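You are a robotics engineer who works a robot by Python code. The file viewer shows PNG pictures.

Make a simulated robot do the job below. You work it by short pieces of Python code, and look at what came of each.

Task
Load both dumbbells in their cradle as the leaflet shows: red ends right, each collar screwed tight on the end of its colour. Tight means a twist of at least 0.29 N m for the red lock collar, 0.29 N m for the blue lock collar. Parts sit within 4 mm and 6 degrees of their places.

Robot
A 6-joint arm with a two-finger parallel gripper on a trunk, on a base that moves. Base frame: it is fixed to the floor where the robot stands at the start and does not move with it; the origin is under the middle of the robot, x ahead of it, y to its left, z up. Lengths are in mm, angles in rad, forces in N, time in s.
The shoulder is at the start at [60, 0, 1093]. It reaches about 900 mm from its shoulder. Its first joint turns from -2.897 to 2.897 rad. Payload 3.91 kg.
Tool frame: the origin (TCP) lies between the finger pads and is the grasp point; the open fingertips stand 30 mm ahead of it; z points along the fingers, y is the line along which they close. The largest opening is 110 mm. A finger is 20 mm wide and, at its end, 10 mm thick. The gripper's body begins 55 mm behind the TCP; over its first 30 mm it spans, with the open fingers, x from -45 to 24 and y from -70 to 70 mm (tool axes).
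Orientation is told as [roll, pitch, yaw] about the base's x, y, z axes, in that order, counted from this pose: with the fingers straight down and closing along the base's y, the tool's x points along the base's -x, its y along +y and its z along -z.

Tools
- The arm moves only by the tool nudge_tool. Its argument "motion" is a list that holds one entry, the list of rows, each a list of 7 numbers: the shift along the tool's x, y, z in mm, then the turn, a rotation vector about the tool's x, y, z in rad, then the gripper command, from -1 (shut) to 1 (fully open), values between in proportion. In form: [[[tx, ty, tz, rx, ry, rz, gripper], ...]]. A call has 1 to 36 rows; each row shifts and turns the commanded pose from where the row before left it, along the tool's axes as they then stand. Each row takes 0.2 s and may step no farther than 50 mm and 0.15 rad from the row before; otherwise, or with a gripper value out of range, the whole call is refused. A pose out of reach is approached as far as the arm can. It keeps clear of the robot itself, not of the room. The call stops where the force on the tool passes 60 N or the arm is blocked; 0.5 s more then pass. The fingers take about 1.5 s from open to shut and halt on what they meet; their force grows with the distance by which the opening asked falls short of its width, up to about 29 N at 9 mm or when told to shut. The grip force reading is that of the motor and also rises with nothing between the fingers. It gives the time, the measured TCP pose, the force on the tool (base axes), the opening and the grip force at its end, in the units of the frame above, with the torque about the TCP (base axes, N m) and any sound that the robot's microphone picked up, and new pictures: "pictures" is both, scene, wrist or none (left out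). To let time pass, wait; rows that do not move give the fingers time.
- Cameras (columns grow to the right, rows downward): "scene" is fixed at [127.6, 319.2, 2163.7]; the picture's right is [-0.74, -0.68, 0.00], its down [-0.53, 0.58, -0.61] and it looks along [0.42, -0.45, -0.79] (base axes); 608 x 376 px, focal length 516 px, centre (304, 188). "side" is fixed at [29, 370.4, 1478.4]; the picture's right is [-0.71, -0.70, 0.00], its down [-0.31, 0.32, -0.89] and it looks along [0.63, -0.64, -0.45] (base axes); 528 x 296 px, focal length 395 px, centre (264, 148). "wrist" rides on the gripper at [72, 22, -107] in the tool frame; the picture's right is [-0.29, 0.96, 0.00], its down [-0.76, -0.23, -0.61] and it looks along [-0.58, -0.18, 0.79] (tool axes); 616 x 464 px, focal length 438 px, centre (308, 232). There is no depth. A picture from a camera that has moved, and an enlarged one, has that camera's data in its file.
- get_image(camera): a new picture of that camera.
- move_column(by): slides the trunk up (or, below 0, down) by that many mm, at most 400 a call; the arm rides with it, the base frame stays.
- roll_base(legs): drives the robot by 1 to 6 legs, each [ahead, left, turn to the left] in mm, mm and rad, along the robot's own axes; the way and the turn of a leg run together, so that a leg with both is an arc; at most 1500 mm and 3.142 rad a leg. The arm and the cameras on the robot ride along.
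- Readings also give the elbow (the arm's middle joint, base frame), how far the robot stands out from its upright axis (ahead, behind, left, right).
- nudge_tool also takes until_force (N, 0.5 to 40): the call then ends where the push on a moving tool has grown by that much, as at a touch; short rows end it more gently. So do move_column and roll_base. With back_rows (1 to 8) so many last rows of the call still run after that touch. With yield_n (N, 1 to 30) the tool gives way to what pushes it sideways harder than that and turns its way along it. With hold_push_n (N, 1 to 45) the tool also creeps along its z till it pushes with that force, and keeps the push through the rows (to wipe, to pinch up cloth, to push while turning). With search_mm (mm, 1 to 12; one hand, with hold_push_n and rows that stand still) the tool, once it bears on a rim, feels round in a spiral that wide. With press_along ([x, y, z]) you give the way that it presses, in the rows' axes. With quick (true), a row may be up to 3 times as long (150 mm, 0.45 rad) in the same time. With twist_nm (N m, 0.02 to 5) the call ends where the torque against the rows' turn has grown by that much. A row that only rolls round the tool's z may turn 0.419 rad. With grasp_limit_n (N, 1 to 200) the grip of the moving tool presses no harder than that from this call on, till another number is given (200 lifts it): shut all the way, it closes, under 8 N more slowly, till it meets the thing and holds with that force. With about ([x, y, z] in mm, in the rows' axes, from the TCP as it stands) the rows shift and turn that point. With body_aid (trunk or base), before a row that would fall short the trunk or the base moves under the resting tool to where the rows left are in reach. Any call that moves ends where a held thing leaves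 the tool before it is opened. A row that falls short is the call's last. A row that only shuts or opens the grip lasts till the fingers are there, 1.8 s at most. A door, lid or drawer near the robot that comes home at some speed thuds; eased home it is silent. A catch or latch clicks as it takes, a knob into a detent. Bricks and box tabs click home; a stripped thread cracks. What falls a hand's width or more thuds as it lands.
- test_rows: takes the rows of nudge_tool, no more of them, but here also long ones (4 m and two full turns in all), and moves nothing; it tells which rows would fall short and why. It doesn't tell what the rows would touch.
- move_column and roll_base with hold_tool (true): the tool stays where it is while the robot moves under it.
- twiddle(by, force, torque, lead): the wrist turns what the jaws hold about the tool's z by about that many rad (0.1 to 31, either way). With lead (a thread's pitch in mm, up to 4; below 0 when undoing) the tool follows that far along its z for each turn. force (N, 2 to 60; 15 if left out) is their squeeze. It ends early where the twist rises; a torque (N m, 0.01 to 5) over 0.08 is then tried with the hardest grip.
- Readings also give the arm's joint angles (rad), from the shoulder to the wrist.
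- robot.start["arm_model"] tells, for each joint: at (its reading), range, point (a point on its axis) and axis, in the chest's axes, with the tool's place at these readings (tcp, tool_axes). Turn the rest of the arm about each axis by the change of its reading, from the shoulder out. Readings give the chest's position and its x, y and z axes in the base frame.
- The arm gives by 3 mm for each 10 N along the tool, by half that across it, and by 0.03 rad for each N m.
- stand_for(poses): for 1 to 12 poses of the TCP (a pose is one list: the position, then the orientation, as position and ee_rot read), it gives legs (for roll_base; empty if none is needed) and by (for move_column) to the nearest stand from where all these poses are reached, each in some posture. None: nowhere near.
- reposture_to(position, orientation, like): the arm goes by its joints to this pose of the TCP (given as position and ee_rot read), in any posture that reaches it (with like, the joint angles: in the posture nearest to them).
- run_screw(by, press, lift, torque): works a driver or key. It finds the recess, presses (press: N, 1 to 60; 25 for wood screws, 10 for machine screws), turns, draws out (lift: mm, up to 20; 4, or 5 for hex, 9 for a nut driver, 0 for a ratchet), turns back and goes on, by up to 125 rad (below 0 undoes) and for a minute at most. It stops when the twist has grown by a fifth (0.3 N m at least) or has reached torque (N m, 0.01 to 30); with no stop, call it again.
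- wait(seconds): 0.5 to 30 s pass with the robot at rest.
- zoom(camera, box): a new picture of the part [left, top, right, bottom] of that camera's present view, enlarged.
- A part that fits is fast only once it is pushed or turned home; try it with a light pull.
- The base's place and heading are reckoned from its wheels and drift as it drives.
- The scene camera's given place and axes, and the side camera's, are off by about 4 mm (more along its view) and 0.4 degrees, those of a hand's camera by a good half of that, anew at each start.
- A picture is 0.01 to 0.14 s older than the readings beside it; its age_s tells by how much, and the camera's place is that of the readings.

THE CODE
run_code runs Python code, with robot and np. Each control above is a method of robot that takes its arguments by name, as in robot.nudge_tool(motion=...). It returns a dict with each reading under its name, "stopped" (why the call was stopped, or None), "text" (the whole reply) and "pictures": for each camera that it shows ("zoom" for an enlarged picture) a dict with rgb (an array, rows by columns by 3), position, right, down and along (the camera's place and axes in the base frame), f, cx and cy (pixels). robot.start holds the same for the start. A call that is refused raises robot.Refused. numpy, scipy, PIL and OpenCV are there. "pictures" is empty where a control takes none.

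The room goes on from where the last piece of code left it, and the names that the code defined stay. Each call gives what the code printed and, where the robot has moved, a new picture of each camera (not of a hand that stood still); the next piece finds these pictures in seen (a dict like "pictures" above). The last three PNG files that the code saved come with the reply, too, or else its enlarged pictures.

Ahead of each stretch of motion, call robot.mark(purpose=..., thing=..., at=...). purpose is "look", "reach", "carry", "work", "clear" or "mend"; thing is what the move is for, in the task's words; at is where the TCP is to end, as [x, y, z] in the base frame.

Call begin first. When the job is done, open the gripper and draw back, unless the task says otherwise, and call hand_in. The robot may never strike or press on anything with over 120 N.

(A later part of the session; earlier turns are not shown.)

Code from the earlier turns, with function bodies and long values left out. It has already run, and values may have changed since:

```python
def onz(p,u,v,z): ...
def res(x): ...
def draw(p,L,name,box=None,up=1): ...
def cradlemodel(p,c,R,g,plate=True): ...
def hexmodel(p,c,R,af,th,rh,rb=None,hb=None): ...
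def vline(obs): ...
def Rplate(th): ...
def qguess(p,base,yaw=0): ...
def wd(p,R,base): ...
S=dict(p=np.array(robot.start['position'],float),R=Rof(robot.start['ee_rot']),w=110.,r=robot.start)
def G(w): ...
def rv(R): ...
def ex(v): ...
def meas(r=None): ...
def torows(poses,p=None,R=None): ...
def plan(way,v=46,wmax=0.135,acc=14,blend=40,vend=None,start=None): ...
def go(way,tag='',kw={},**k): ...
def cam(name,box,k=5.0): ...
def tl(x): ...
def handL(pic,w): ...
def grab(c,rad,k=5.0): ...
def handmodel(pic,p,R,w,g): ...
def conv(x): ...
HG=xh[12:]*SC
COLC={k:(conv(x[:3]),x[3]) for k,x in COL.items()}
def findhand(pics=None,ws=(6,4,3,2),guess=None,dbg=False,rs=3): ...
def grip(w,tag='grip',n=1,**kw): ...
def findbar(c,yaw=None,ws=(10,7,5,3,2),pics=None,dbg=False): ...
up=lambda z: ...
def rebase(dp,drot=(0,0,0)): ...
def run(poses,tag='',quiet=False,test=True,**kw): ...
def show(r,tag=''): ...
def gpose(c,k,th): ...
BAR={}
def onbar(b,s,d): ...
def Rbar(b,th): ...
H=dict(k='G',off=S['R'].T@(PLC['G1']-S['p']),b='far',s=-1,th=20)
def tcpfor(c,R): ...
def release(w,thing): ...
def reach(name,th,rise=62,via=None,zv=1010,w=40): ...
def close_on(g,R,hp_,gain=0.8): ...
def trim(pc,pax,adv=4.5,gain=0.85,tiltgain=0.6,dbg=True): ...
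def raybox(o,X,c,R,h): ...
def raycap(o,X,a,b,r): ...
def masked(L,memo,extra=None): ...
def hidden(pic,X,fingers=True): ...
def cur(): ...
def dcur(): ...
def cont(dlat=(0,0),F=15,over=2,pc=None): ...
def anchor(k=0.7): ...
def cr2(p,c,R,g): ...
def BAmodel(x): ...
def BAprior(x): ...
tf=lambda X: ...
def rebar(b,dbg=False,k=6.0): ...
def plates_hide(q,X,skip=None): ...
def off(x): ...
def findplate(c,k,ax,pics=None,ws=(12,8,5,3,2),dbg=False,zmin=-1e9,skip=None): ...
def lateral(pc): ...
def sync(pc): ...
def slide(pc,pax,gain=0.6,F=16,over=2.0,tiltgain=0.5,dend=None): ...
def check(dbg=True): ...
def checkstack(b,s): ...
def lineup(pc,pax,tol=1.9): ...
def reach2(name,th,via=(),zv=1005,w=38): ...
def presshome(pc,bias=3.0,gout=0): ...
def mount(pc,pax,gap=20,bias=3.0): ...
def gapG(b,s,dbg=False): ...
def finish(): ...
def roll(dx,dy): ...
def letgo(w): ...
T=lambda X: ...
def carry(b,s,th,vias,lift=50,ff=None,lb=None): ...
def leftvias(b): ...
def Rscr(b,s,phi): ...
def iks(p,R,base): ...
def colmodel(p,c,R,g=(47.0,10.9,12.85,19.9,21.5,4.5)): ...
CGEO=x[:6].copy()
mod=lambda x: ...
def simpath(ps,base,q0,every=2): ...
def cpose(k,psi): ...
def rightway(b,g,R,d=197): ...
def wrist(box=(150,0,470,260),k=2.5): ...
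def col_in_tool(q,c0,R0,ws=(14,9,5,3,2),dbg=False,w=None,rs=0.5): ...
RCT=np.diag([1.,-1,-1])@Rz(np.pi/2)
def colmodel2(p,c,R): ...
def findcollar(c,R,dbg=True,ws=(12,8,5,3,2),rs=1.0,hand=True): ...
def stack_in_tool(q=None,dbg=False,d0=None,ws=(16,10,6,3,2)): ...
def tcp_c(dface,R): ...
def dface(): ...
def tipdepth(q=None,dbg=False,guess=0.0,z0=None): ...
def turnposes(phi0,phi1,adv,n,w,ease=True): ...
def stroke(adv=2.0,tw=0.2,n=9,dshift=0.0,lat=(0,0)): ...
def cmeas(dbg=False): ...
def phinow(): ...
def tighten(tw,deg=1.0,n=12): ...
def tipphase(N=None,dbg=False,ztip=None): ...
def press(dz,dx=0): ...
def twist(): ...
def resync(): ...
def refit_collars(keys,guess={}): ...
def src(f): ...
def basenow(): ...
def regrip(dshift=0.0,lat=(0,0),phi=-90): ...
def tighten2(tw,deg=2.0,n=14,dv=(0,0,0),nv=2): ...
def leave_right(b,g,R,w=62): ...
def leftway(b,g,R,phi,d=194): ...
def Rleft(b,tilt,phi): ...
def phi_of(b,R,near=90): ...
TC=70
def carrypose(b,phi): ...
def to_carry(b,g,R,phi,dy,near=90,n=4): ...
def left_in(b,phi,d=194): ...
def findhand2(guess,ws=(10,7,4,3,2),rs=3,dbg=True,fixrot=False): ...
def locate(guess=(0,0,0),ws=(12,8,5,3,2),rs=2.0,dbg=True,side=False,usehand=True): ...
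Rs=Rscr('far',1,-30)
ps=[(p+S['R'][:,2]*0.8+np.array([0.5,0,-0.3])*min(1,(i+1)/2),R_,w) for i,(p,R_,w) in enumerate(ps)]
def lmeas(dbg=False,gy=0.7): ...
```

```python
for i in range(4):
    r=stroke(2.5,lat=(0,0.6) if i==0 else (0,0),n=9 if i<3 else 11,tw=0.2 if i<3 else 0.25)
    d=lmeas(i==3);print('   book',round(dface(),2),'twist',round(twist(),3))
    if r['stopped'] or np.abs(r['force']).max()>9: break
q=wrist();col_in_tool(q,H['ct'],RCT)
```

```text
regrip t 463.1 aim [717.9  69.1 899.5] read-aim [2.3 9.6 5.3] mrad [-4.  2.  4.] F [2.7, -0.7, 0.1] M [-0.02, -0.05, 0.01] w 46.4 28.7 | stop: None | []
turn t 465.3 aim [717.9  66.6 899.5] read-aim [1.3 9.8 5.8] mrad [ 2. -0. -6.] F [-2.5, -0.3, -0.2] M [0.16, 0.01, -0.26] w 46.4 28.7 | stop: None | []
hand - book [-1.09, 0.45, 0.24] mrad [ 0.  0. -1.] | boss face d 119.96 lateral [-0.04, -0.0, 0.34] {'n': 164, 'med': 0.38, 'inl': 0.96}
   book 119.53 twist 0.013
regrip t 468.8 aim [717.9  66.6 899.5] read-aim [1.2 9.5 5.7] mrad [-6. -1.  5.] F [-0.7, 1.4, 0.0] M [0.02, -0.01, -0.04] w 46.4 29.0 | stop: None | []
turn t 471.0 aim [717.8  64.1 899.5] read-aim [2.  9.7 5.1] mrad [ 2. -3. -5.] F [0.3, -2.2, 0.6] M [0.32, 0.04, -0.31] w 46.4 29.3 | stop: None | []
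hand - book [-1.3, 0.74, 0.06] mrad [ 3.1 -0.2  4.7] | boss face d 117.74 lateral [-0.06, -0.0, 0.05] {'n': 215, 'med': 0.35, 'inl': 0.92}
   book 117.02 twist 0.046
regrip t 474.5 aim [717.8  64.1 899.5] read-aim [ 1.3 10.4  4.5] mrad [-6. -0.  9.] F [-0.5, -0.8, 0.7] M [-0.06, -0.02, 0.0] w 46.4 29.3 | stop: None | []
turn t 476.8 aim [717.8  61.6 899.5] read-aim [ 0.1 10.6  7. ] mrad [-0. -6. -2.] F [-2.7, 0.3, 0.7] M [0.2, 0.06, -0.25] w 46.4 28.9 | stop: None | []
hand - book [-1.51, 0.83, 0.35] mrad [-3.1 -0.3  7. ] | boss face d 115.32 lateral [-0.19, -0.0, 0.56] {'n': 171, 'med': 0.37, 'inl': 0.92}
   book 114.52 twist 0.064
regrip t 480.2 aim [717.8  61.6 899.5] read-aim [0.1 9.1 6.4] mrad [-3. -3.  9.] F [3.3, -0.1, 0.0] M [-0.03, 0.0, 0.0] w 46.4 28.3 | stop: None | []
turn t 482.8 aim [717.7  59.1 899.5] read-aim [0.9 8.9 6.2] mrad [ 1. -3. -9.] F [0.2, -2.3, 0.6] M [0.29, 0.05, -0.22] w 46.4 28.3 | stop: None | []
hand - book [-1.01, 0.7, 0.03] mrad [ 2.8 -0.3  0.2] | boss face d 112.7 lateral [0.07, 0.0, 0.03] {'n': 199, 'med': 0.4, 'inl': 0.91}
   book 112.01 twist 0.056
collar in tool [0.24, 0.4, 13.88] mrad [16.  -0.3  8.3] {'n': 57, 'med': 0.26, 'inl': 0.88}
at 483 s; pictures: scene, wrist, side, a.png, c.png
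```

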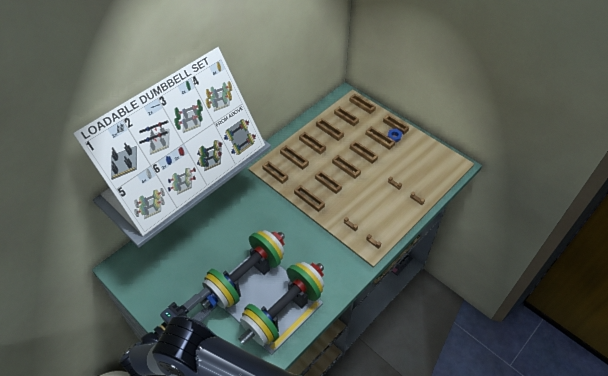

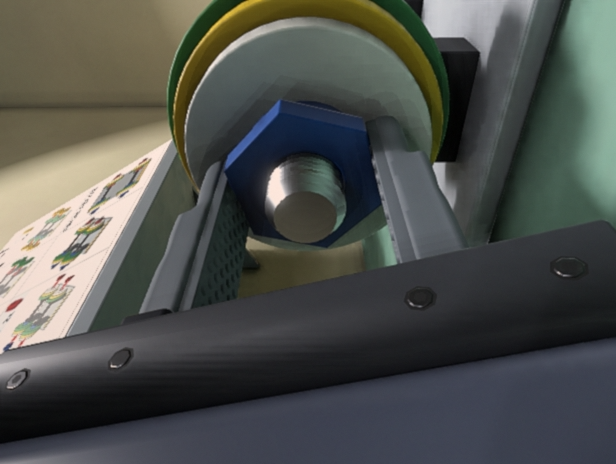

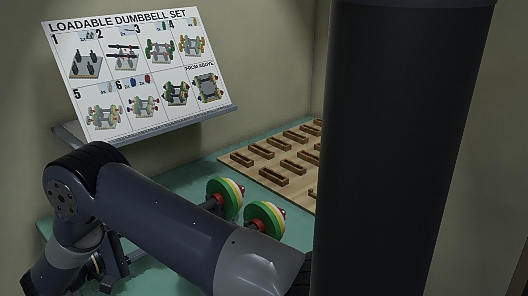

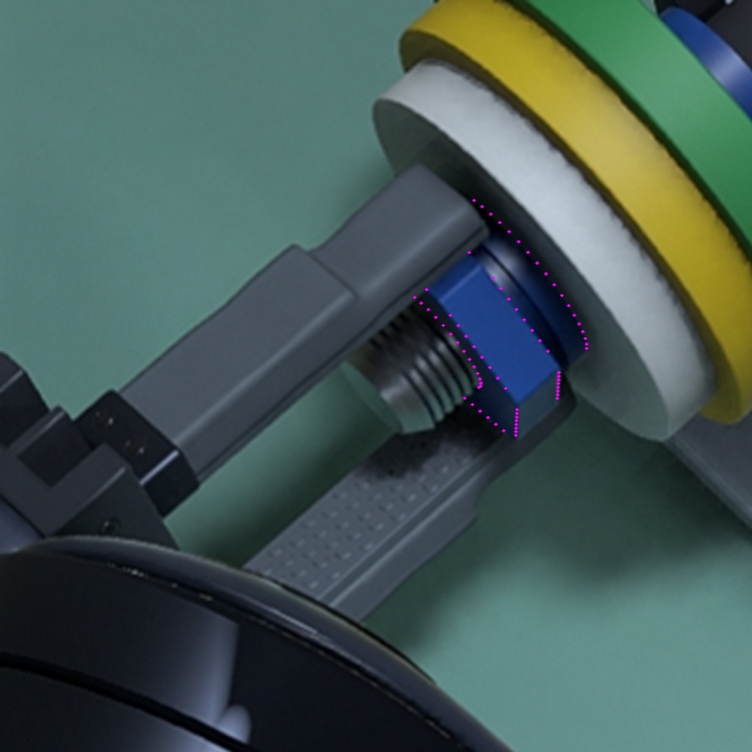

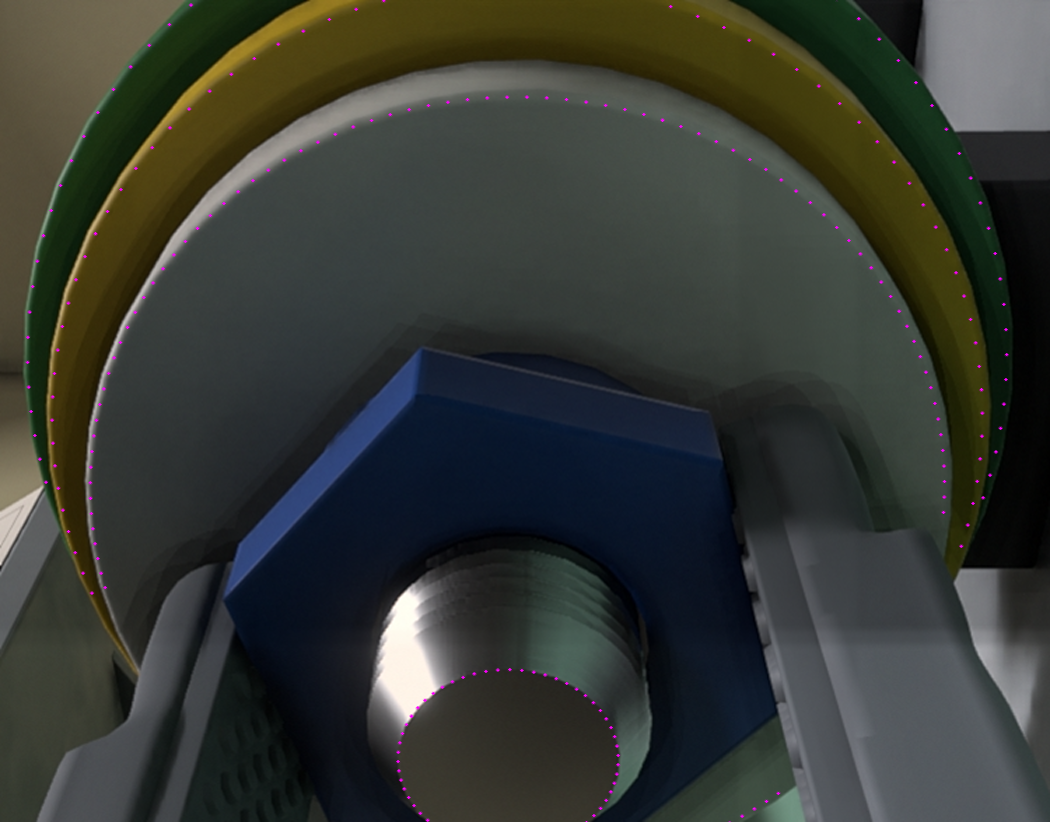

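```python
r=regrip(phi=30)
ph0=tipphase(24)
TYP=meas()[0]-S['p'];print('TYP',TYP)
r=run(turnposes(30,86,0.78,5,0),'turn',test=False,twist_nm=0.25)
if not r['stopped']:
    print('twist',twist())
    r=press(-4.6*(15-r['force'][2])/15,0.25*r['force'][0]);print('twist',twist());ph1=tipphase(24)
```

```text
regrip t 485.4 aim [717.7  59.1 899.5] read-aim [ 0.3 10.3  6.2] mrad [-5. -2.  7.] F [-0.7, -2.0, 2.8] M [-0.01, -0.06, 0.05] w 46.4 28.9 | stop: None | []
facets N 24 amp 0.031 phase deg -4.19 of 15.0 [0.59, 0.38, 9.35] {'n': 115, 'med': 0.29, 'inl': 0.95}
TYP [ 0.3 10.3  6.2]
turn t 486.8 aim [717.7  58.3 899.5] read-aim [ 2.5 10.1  5.6] mrad [-5. -1. -2.] F [-3.4, -0.1, -0.2] M [-0.15, 0.07, -0.27] w 46.4 28.6 | stop: None | []
twist 0.06703998444567878
press down t 487.8 aim [716.9  58.3 894.9] read-aim [ 3.2 10.1 10.1] mrad [-7. -5. -0.] F [1.9, -1.0, 13.6] M [-0.02, 0.05, -0.23] w 46.4 28.4 | stop: None | []
twist 0.049569589472498295
facets N 24 amp 0.03 phase deg -0.4 of 15.0 [0.04, 0.14, 9.41] {'n': 115, 'med': 0.38, 'inl': 0.96}
at 488 s; pictures: scene, wrist, side, 1714_zoom.png, 1717_zoom.png
```

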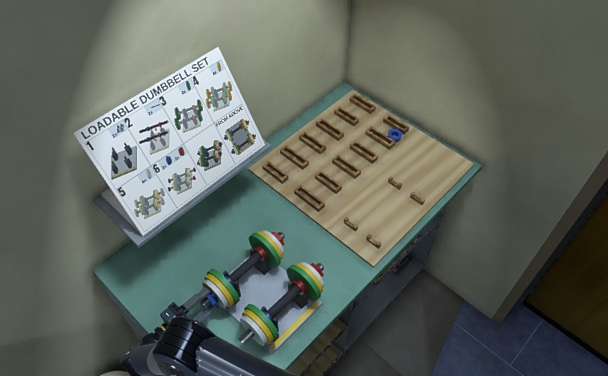

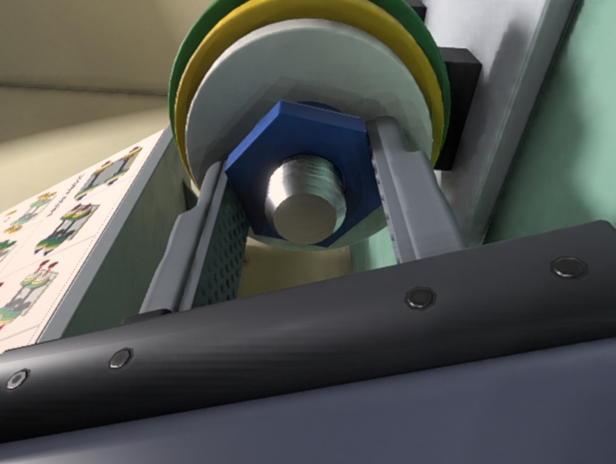

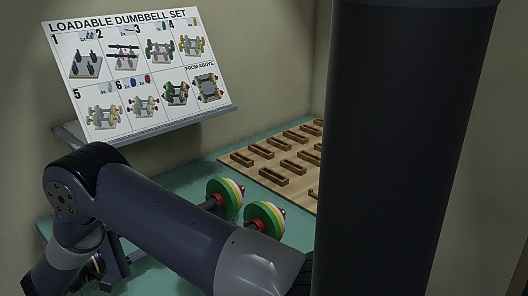

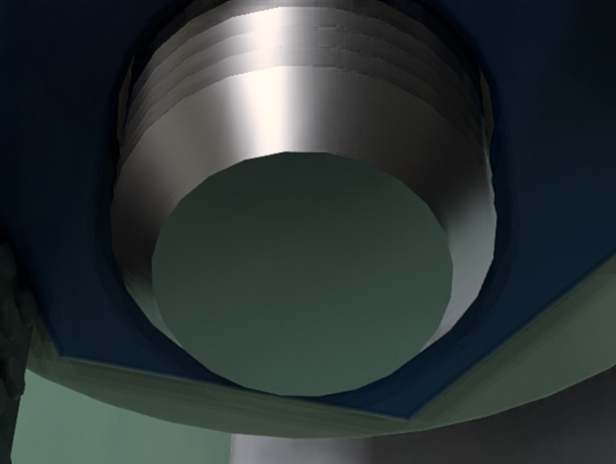

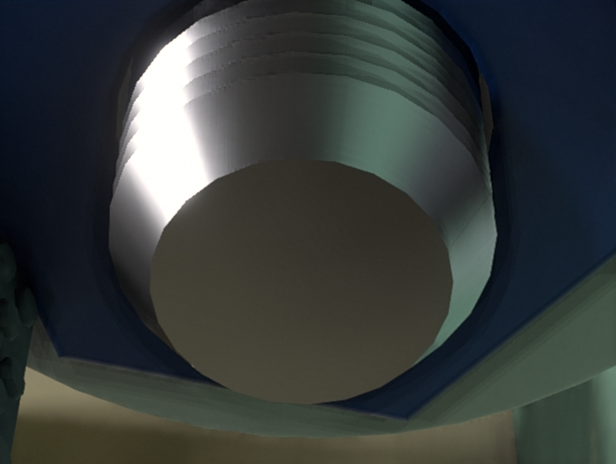

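```python
r=tighten2(0.45,deg=2,n=15,dv=(0.2,0,-0.6))
tipphase(24)
```

```text
tighten t 489.8 aim [717.   58.1 894.3] read-aim [ 3.5 10.1 10.6] mrad [-12.  -5.   1.] F [-0.1, -1.5, 0.9] M [0.06, -0.08, 0.03] w 46.4 28.9 | stop: stopped in row 8: the torque grew by the amount asked; the commanded pose is now the measured one | []
turned deg 12.15 twist -0.079 phi 97.9
facets N 24 amp 0.028 phase deg 2.16 of 15.0 [-0.0, -0.02, 9.41] {'n': 111, 'med': 0.43, 'inl': 0.83}
at 490 s; pictures: scene, wrist, side, 1720_zoom.png
```

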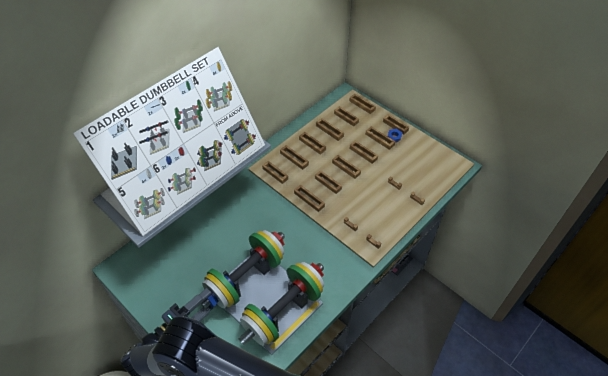

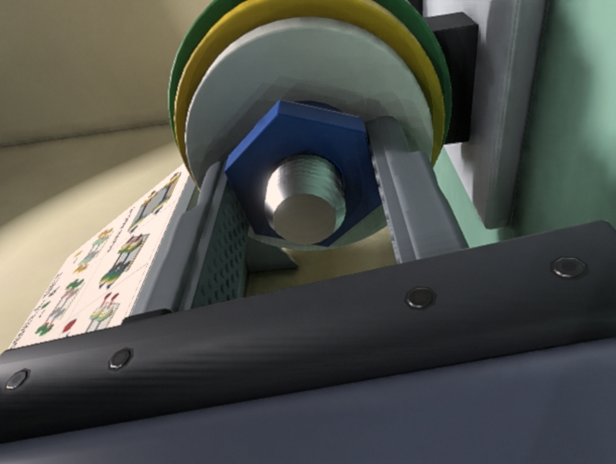

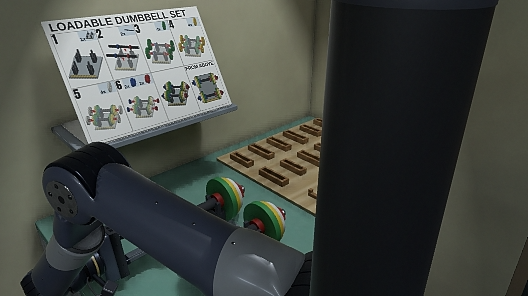

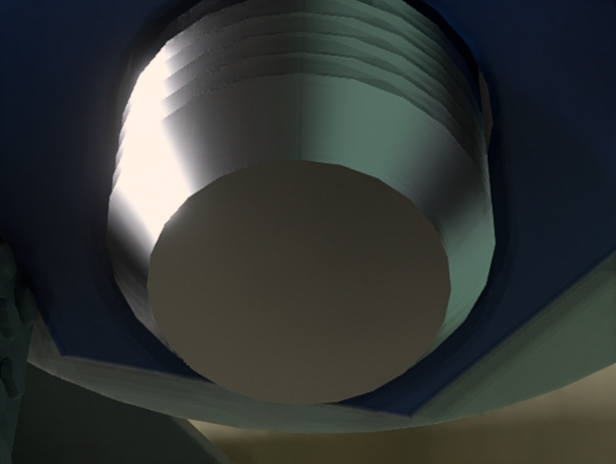

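```python
resync();p_,R_,d=locate(ws=(8,5,3,2),dbg=False,guess=(-1,0.5,0));
print(S['p'],phinow())
refit_collars(['b2'])
def leave_left(b,phi):
    p0=S['p'];ax=BAR[b][1];p1,R1=carrypose(b,phi)
    return [dict(p=p0+ax*24,b=8,v=16),dict(p=p0+ax*48+up(8),b=10,v=22),dict(p=p0+ax*72+up(45),b=25),dict(p=p1,R=R1)]
def from_carry(b,g,R,phi,near,n=4):
    p0=S['p'].copy();ph1=phi_of(b,R,near);p1=g+up(80)+[0,25,0];way=[]
    for i in range(1,n+1):
        t=i/n;way.append(dict(p=p0+(p1-p0)*t,R=Rleft(b,TC*(1-t),phi+(ph1-phi)*t) if i<n else R,b=60 if i<n else 25))
    return way+[dict(p=g+up(34),v=16)]
q0=np.array(S['r']['joint angles'])
ps=plan(leave_left('far',110),start=(S['p'],S['R'],62));q=simpath(ps,basenow(),q0,every=2)
g,R,psi=cpose('b2',-66);print(psi,phi_of('far',R,170))
keep=S['p'].copy();S['p']=ps[-1][0]-[0,500,0]
ps2=plan(from_carry('far',g,R,110,170),start=(S['p'],ps[-1][1],62));S['p']=keep;print(len(ps2))
bs=[153,-415,0,0];q=simpath(ps2,bs,q,every=2)
for phi in(-30,):
    ps=plan(to_carry('near',g,R,phi,500,near=170),start=(g,R,0));print('phi',phi,len(ps))
    q=simpath(ps,bs,q,every=3)
    p1,R1=carrypose('near',phi);ps=plan(left_in('near',phi),start=(p1,R1,0));print(len(ps))
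    q=simpath(ps,[153,85,0,0],q,every=2)
```

```text
hand - book [0.1, -0.22, 0.52] mrad [ -4.8  -0.3 -39. ] | boss face d 110.67 lateral [2.56, 0.01, 0.37] {'n': 98, 'med': 0.32, 'inl': 0.86}
[720.2  57.9 898.7] 98.04629541199094
b2 [ 729.1 -818.4  848.3] 24.3 {'n': 101, 'med': 0.14, 'inl': 0.98} moved [-0.8  1.5  1.6]
0 [720.  70. 899.] [-0.37, 1.42, 1.04, -1.28, 1.81, 0.77] e 0.0 dq 0.01 cam [638. 189. 886.] wr [723. 275. 896.]
2 [721. 107. 910.] [-0.43, 1.42, 0.99, -1.25, 1.86, 0.73] e 0.0 dq 0.03 cam [639. 226. 897.] wr [724. 312. 907.]
4 [721. 131. 962.] [-0.47, 1.29, 1.02, -1.19, 1.88, 0.7] e 0.0 dq 0.09 cam [640. 252. 953.] wr [725. 336. 973.]
6 [ 719.  137. 1020.] [-0.47, 1.09, 1.09, -1.07, 1.79, 0.73] e 0.0 dq 0.09 cam [ 641.  259. 1027.] wr [ 724.  335. 1073.]
8 [ 718.  139. 1045.] [-0.47, 1.01, 1.11, -1.02, 1.76, 0.74] e 0.0 dq 0.02 cam [ 641.  261. 1058.] wr [ 722.  331. 1115.]
-65.72695274119566 171.3265095256149
17
0 [ 718. -371. 1043.] [-0.44, 0.99, 1.13, -1.01, 1.73, 0.76] e 0.0 dq 0.03 cam [ 642. -248. 1058.] wr [ 723. -180. 1118.]
2 [ 720. -421. 1031.] [-0.33, 0.92, 1.22, -0.95, 1.56, 0.86] e 0.0 dq 0.1 cam [ 649. -296. 1055.] wr [ 725. -243. 1132.]
4 [ 721. -490. 1014.] [-0.16, 0.85, 1.3, -0.87, 1.33, 0.93] e 0.0 dq 0.11 cam [ 658. -365. 1053.] wr [ 726. -336. 1149.]
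6 [ 723. -560.  998.] [0.03, 0.82, 1.32, -0.74, 1.13, 0.91] e 0.0 dq 0.1 cam [ 670. -437. 1053.] wr [ 727. -435. 1160.]
8 [ 725. -630.  981.] [0.23, 0.84, 1.25, -0.54, 1.02, 0.79] e 0.0 dq 0.11 cam [ 684. -512. 1055.] wr [ 729. -538. 1165.]
10 [ 727. -699.  965.] [0.42, 0.93, 1.09, -0.29, 1.04, 0.63] e 0.0 dq 0.13 cam [ 698. -592. 1058.] wr [ 730. -646. 1162.]
12 [ 728. -768.  948.] [0.58, 1.09, 0.81, -0.07, 1.21, 0.53] e 0.0 dq 0.15 cam [ 713. -677. 1060.] wr [ 730. -754. 1153.]
14 [ 729. -806.  919.] [0.64, 1.22, 0.63, -0.0, 1.29, 0.5] e 0.0 dq 0.05 cam [ 718. -722. 1037.] wr [ 729. -806. 1124.]
16 [ 729. -818.  896.] [0.66, 1.28, 0.58, -0.0, 1.28, 0.48] e 0.0 dq 0.02 cam [ 718. -735. 1014.] wr [ 729. -818. 1101.]
phi -30 32
0 [ 729. -818.  875.] [0.66, 1.31, 0.58, -0.0, 1.25, 0.48] e 0.0 dq 0.03 cam [ 718. -735.  993.] wr [ 729. -818. 1080.]
3 [ 721. -795.  931.] [0.62, 1.15, 0.74, -0.07, 1.23, 0.37] e 0.0 dq 0.11 cam [ 697. -707. 1044.] wr [ 726. -782. 1135.]
6 [ 704. -746.  943.] [0.52, 0.99, 1.04, -0.21, 1.06, 0.16] e 0.0 dq 0.09 cam [ 654. -659. 1049.] wr [ 711. -706. 1144.]
9 [ 687. -696.  956.] [0.42, 0.86, 1.28, -0.38, 0.93, 0.01] e 0.0 dq 0.07 cam [ 615. -620. 1057.] wr [ 691. -631. 1151.]
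12 [ 670. -647.  969.] [0.29, 0.77, 1.43, -0.57, 0.93, -0.1] e 0.0 dq 0.06 cam [ 592. -585. 1074.] wr [ 679. -558. 1153.]
15 [ 653. -598.  982.] [0.15, 0.7, 1.57, -0.74, 0.95, -0.22] e 0.0 dq 0.05 cam [ 575. -549. 1094.] wr [ 659. -485. 1153.]
18 [ 636. -549.  995.] [-0.01, 0.67, 1.64, -0.84, 1.08, -0.39] e 0.0 dq 0.06 cam [ 573. -507. 1119.] wr [ 646. -415. 1150.]
21 [ 619. -500. 1008.] [-0.17, 0.66, 1.69, -0.89, 1.22, -0.6] e 0.0 dq 0.07 cam [ 579. -457. 1141.] wr [ 628. -346. 1143.]
24 [ 602. -451. 1021.] [-0.33, 0.68, 1.69, -0.9, 1.38, -0.85] e 0.0 dq 0.09 cam [ 591. -399. 1156.] wr [ 611. -281. 1136.]
27 [ 585. -402. 1034.] [-0.48, 0.72, 1.65, -0.88, 1.57, -1.15] e 0.0 dq 0.1 cam [ 607. -334. 1160.] wr [ 596. -218. 1125.]
30 [ 572. -363. 1044.] [-0.6, 0.75, 1.63, -0.87, 1.69, -1.39] e 0.0 dq 0.06 cam [ 615. -280. 1155.] wr [ 577. -171. 1116.]
31 [ 570. -359. 1045.] [-0.61, 0.76, 1.62, -0.87, 1.7, -1.41] e 0.0 dq 0.02 cam [ 615. -275. 1154.] wr [ 575. -167. 1115.]
7
0 [ 570.  140. 1032.] [-0.61, 0.8, 1.62, -0.89, 1.71, -1.38] e 0.0 dq 0.05 cam [ 615.  228. 1138.] wr [ 575.  335. 1096.]
2 [570. 136. 968.] [-0.62, 1.05, 1.57, -0.94, 1.75, -1.23] e 0.0 dq 0.15 cam [ 615.  242. 1056.] wr [575. 339. 995.]
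4 [570. 129. 913.] [-0.61, 1.26, 1.49, -0.98, 1.8, -1.14] e 0.0 dq 0.08 cam [615. 246. 986.] wr [575. 334. 913.]
6 [570. 109. 899.] [-0.57, 1.28, 1.51, -1.01, 1.76, -1.11] e 0.0 dq 0.02 cam [615. 226. 972.] wr [575. 314. 899.]
at 490 s; pictures: a.png, b.png
```

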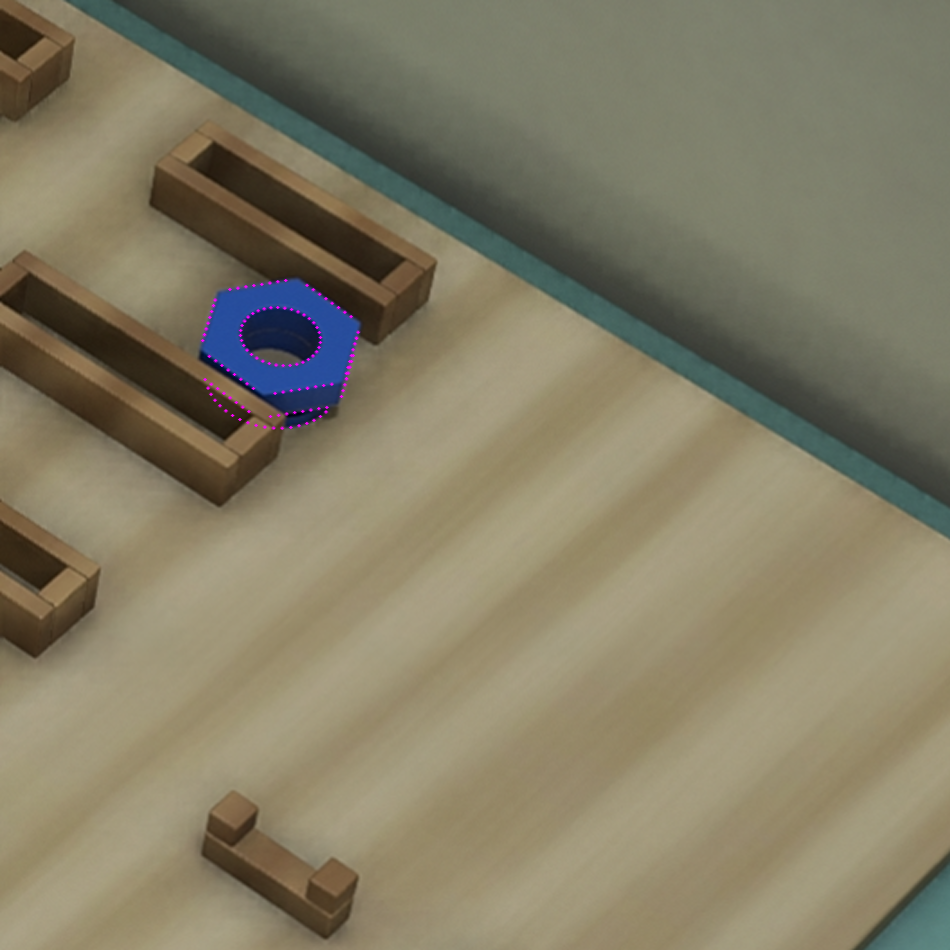

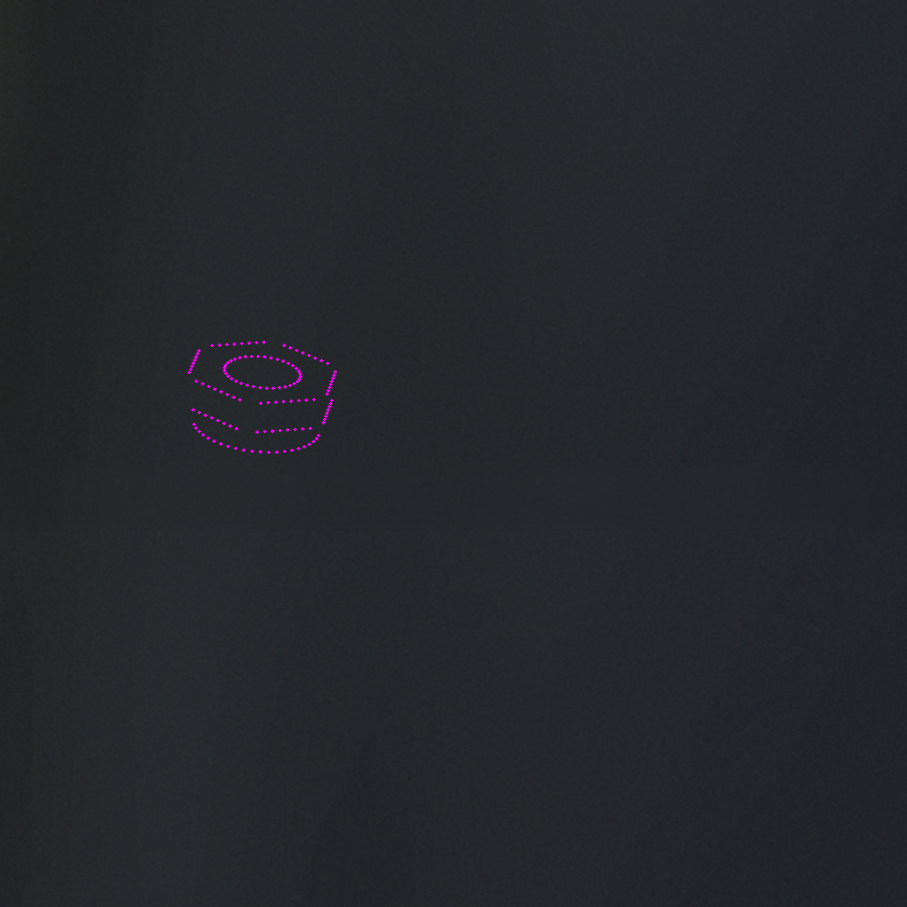

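```python
COLC['b2']=(np.array([729.9,-819.85,846.7]),24.4)
S['p']=tcp_c(111.6,S['R'])+[0.3,0,0]
p1,_=carrypose('far',110)
robot.mark(purpose='clear',thing='blue lock collar',at=[float(v) for v in p1])
r=run([(S['p'],S['R'],62)],'open',test=False)
assert r['grip_width']>58
r=go(leave_left('far',110),'back and up')
assert not r['stopped']
g,R,psi=cpose('b2',-66)
robot.mark(purpose='reach',thing='blue lock collar',at=[float(v) for v in g])
r=roll(-8,-515)
p,R_=S['p'].copy(),S['R'].copy();w=S['r']['grip_width']
pics=grab(p-25*R_[:,2],95)
L=sum([handmodel(q,p,R_,w,HG) for q in pics],[])
draw(pics[0],L,'a.png',up=2);draw(pics[1],L,'b.png',up=2)
```

```text
open t 490.3 aim [716.8  58.7 899.3] read-aim [1.7 9.5 5.1] mrad [-1. -3. -4.] F [0.5, 0.1, 0.1] M [-0.03, 0.01, 0.01] w 62.2 0.0 | stop: None | []
back and up t 492.5 aim [ 718.1  138.7 1045. ] read-aim [ 2.7 10.   4.4] mrad [ 1. -2. -4.] F [-0.5, -0.8, 0.6] M [0.04, 0.0, 0.01] w 62.2 0.0 | stop: None | []
roll t 495.7 aim [ 709.5 -398.5 1046.2] read-aim [ 2.7 10.   4.4] mrad [-3. -2. -5.] F [-0.5, 0.4, -0.1] M [-0.02, 0.0, -0.01] w 62.2 0.0 | stop: None | []
[149.6, -460.9, 0.003] [621.0, 300.0, 316.0, 296.0] turned 0.01
at 496 s; pictures: scene, wrist, side, a.png, b.png
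```

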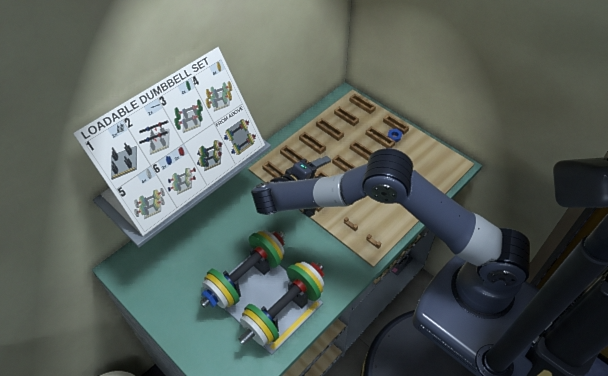

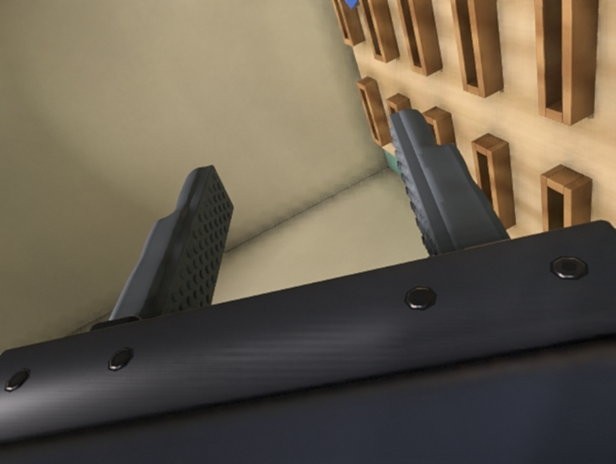

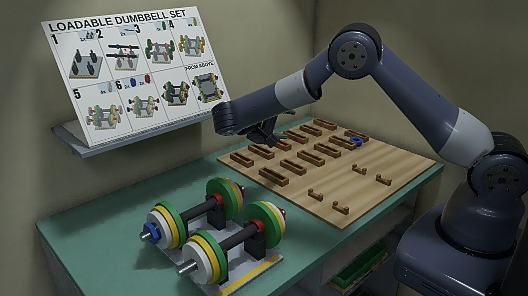

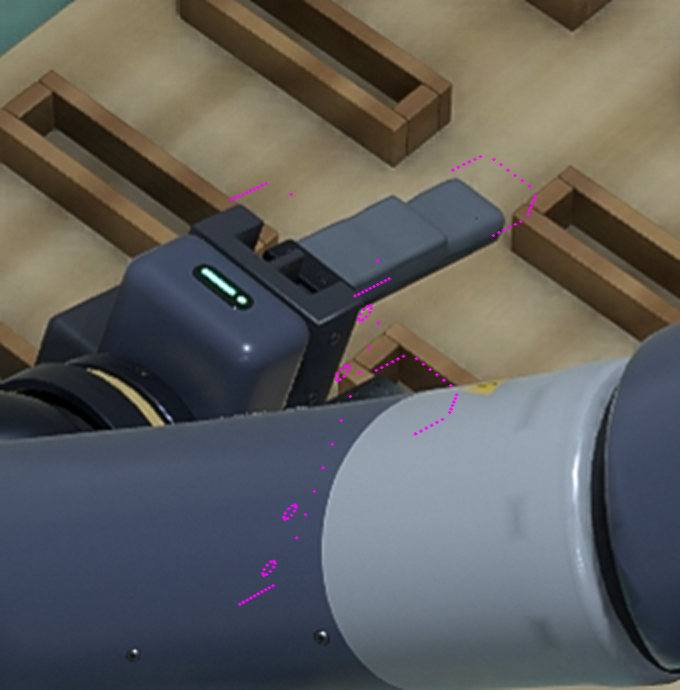

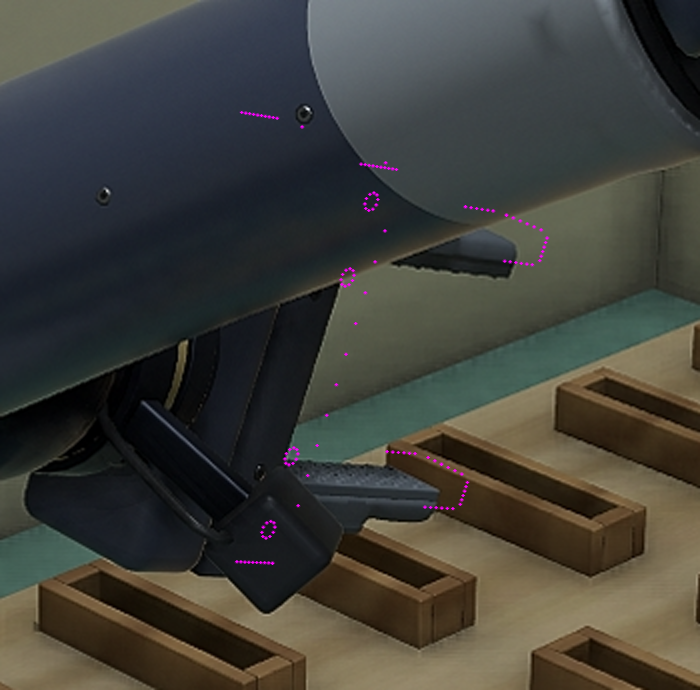

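```python
hp_,hR=findhand2((S['p']+[0,14,-1],S['R']),ws=(8,6,4,3,2),rs=4)
refit_collars(['b2'])
hp_,hR=findhand2((hp_,hR),ws=(4,3,2),rs=4)
```

```text
hand - aim [1.36, 10.97, -1.0] mrad [-1.1 -7.8  1.5] {'n': 124, 'med': 0.37, 'inl': 0.88}
b2 [ 729.9 -819.8  846.7] 24.3 {'n': 191, 'med': 0.13, 'inl': 0.95} moved [-0.   0.1  0. ]
hand - aim [1.34, 11.04, -0.95] mrad [-1.5 -7.9  1.9] {'n': 127, 'med': 0.31, 'inl': 0.91}
at 496 s; pictures: a.png, b.png
```

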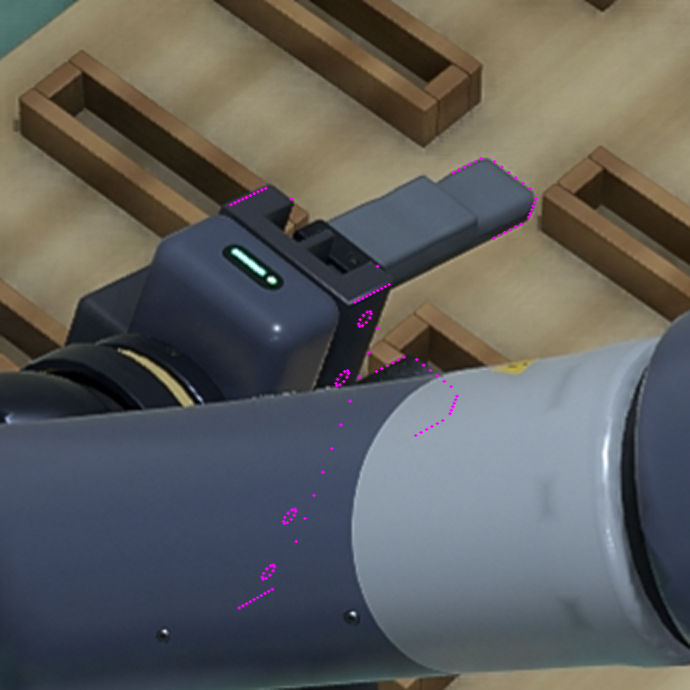

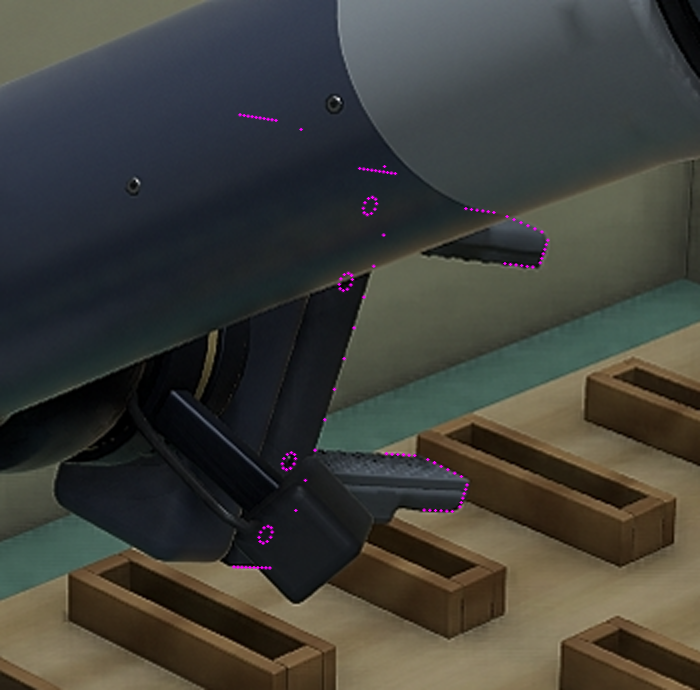

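```python
rebase([1.3,11.0,-0.9],[-0.001,-0.004,0.001])
g,R,psi=cpose('b2',-66)
way=from_carry('far',g,R,110,170);way[-2]['w']=54
go(way,'to b2')
hp_,hR=findhand2((S['p'],S['R']),ws=(10,7,4,3,2))
q=wrist();c_exp=hR.T@(COLC['b2'][0]-hp_);print('expected in tool',c_exp)
ct,Rt=col_in_tool(q,c_exp,RCT,dbg=True)
print('world',hp_+hR@ct, 'yaw rel',np.degrees(rv(RCT.T@Rt)))
```

```text
to b2 t 500.3 aim [ 729.9 -819.8  894.7] read-aim [-0.4  1.4  3.8] mrad [ 5.  2. -2.] F [-0.2, -0.1, 0.2] M [0.01, -0.02, 0.01] w 54.5 0.0 | stop: None | []
hand - aim [-0.77, -0.49, 0.23] mrad [-2.1 -0.3 -0.7] {'n': 209, 'med': 0.28, 'inl': 0.94}
expected in tool [ 0.2  0.9 48.2]
collar in tool [-0.29, 1.48, 47.7] mrad [-2.  -3.2  1.5] {'n': 70, 'med': 0.16, 'inl': 0.96}
world [ 730.6 -820.   847.3] yaw rel [ 0.2  0.1 -0.1]
at 500 s; pictures: scene, wrist, side, a.png, b.png, c.png
```

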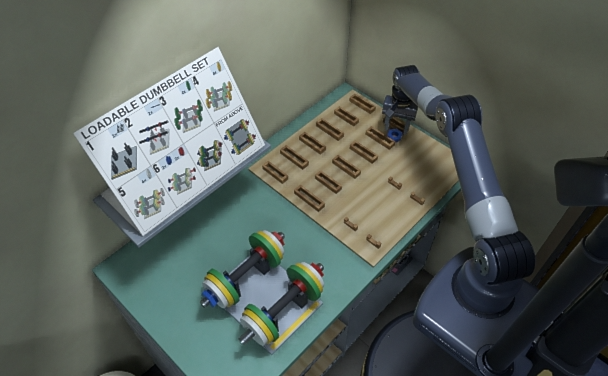

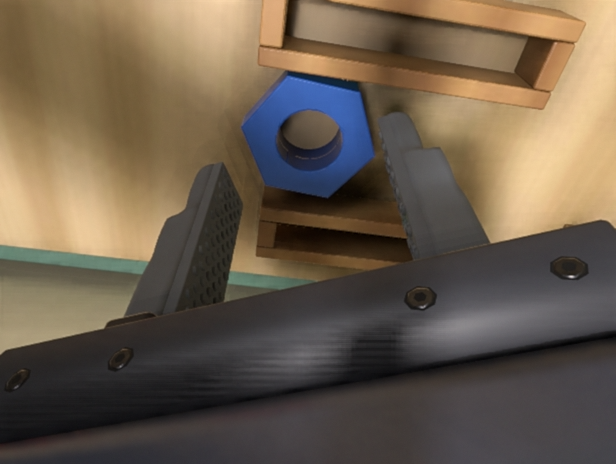

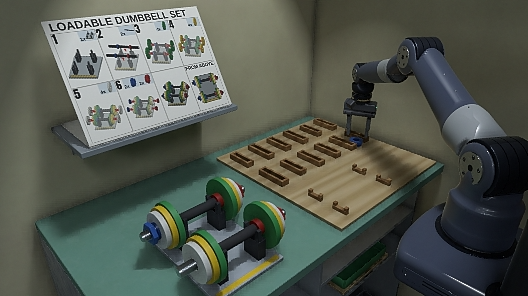

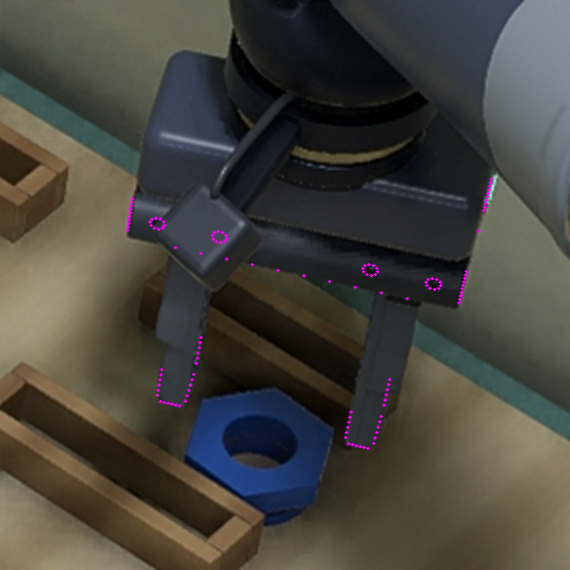

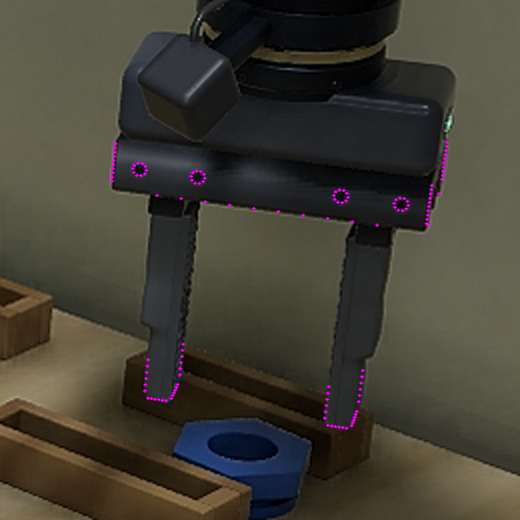

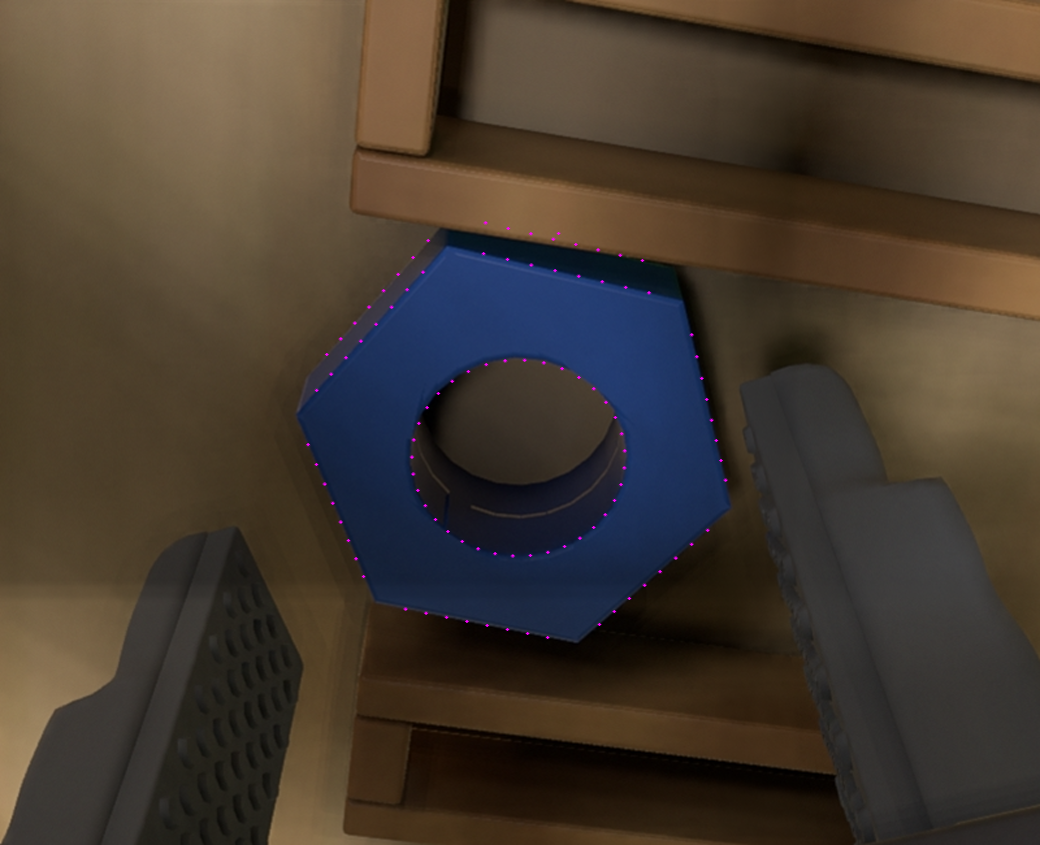

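```python
A_=onz(q,352/1.3,212/1.3,46.0);B_=onz(q,1035/1.3,318/1.3,46.0);print(A_,B_)
t_=(B_-A_)[:2];t_/=np.linalg.norm(t_);n_=np.array([t_[1],-t_[0]]);n_*=np.sign(n_@(-A_[:2]))
for c in((10,27.3),(10,37.5),(10,-27.3),(10,-37.5)): print(c,'clear of left holder',round((np.array(c)-A_[:2])@n_,1),'along',round((np.array(c)-A_[:2])@t_,1))
A2=onz(q,358/1.3,675/1.3,46.0);B2=onz(q,815/1.3,730/1.3,46.0);print(A2,B2)
for c in((-10,27.3),(-10,37.5),(-10,-27.3),(-10,-37.5)): print(c,'clear of right holder',round(-(np.array(c)-A2[:2])@n_,1),'along',round((np.array(c)-A2[:2])@t_,1))
```

```text
[33.6 -6.9 46. ] [ 0.6 62.  46. ]
(10, 27.3) clear of left holder 6.5 along 41.0
(10, 37.5) clear of left holder 2.1 along 50.2
(10, -27.3) clear of left holder 30.1 along -8.2
(10, -37.5) clear of left holder 34.5 along -17.4
[-22.6 -27.5  46. ] [-49.2  28.9  46. ]
(-10, 27.3) clear of right holder 35.1 along 43.9
(-10, 37.5) clear of right holder 39.5 along 53.1
(-10, -27.3) clear of right holder 11.5 along -5.3
(-10, -37.5) clear of right holder 7.1 along -14.5
at 500 s; pictures: none, as the robot has not moved
```

```python
gg=S['p']+R@np.array([-1.8,0.2,ct[2]-14.0])
r=go([dict(p=S['p']+R@np.array([-1.8,0.2,9.0]),R=R,v=8,b=4),dict(p=gg,R=R,v=8)],'down',kw=dict(until_force=5))
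q=wrist();ct,Rt=col_in_tool(q,np.array([1.5,1,14.0]),RCT,dbg=True)
```

```text
down t 502.1 aim [ 730.8 -821.3  861. ] read-aim [-0.3  0.9  3.2] mrad [ 3.  1. -2.] F [-0.1, -0.3, -0.8] M [0.01, 0.02, -0.01] w 54.5 0.1 | stop: None | []
collar in tool [2.97, 1.23, 13.08] mrad [-0.9 -2.5 -0.8] {'n': 70, 'med': 0.14, 'inl': 0.96}
at 502 s; pictures: scene, wrist, side, c.png
```

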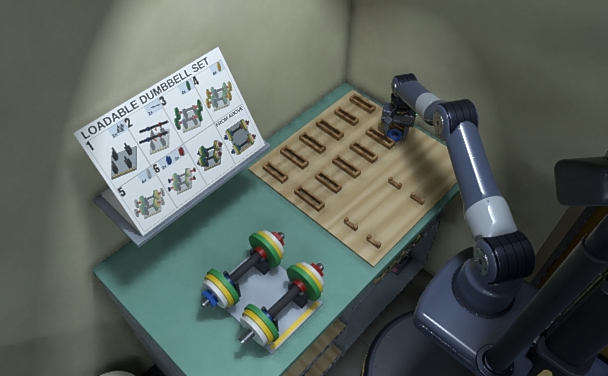

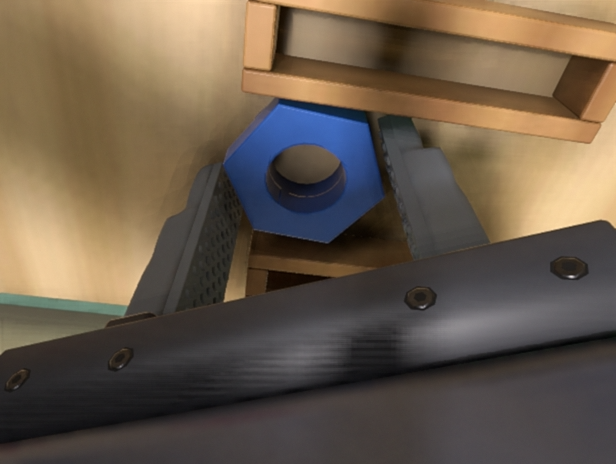

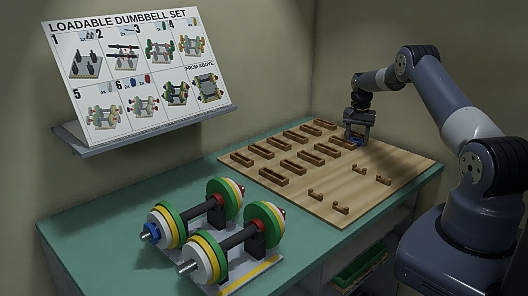

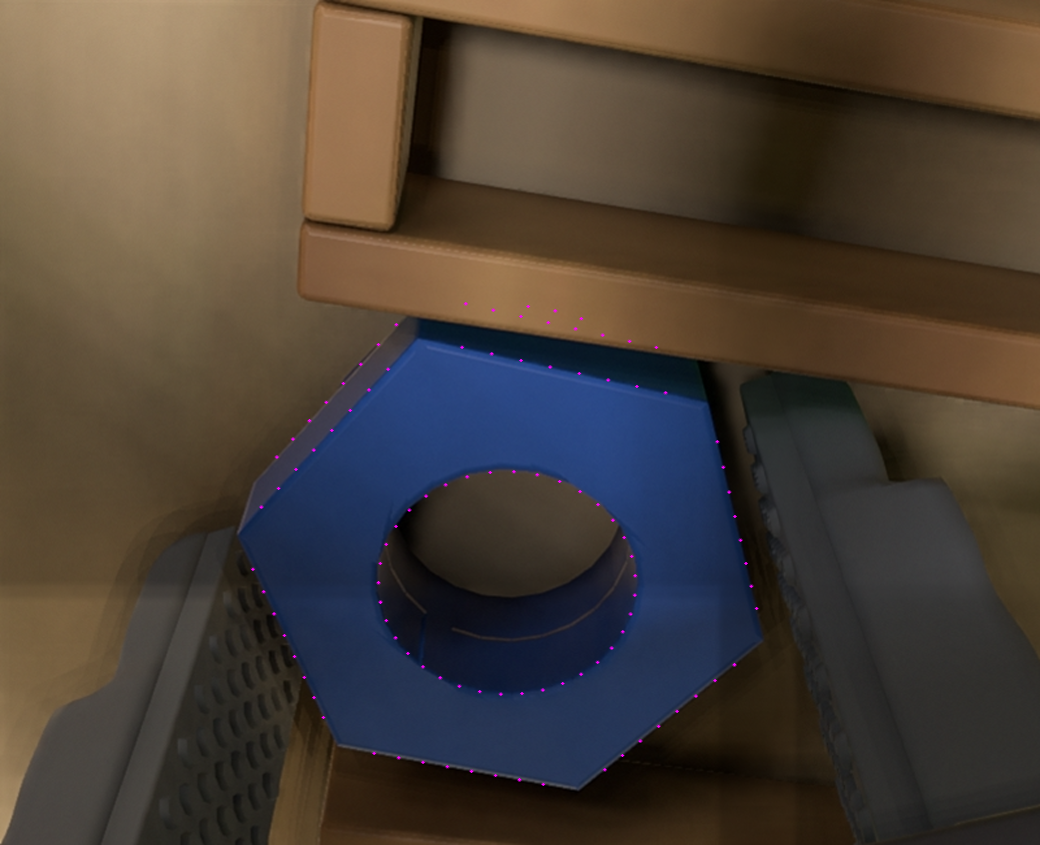

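```python
gg=S['p']+R@np.array([1.2,0.5,-0.5])
r=run([(gg,R,50.5),(gg,R,0)],'grip',test=False)
assert 44.5<r['grip_width']<48
q=wrist();ct,Rt=col_in_tool(q,np.array([1.2,0,13.8]),RCT,dbg=True)
H.clear();H.update(k='C',b='near',s=1,ct=ct.copy())
rebase((COLC['b2'][0]-R@ct-S['p'])*np.array([0.7,0.7,0.7]))
if abs(ct[0])<2.6 and abs(ct[1])<1 and 12<ct[2]<16:
    robot.mark(purpose='carry',thing='blue lock collar',at=[float(v) for v in onbar('near',1,166)])
    go(to_carry('near',S['p'].copy(),R,-30,520,near=170),'carry')
    q=wrist();ct,Rt=col_in_tool(q,ct,RCT);H['ct']=ct.copy()
```

```text
grip t 503.1 aim [ 730.8 -820.   861.5] read-aim [ 0.6 -0.8  3.9] mrad [ 0.  0. -1.] F [-1.4, -1.9, 1.6] M [-0.03, 0.08, 0.01] w 46.3 29.1 | stop: None | []
collar in tool [2.68, 0.21, 13.79] mrad [-2.3 -4.   1.1] {'n': 69, 'med': 0.2, 'inl': 0.97}
at 503 s; pictures: scene, wrist, side, c.png
```

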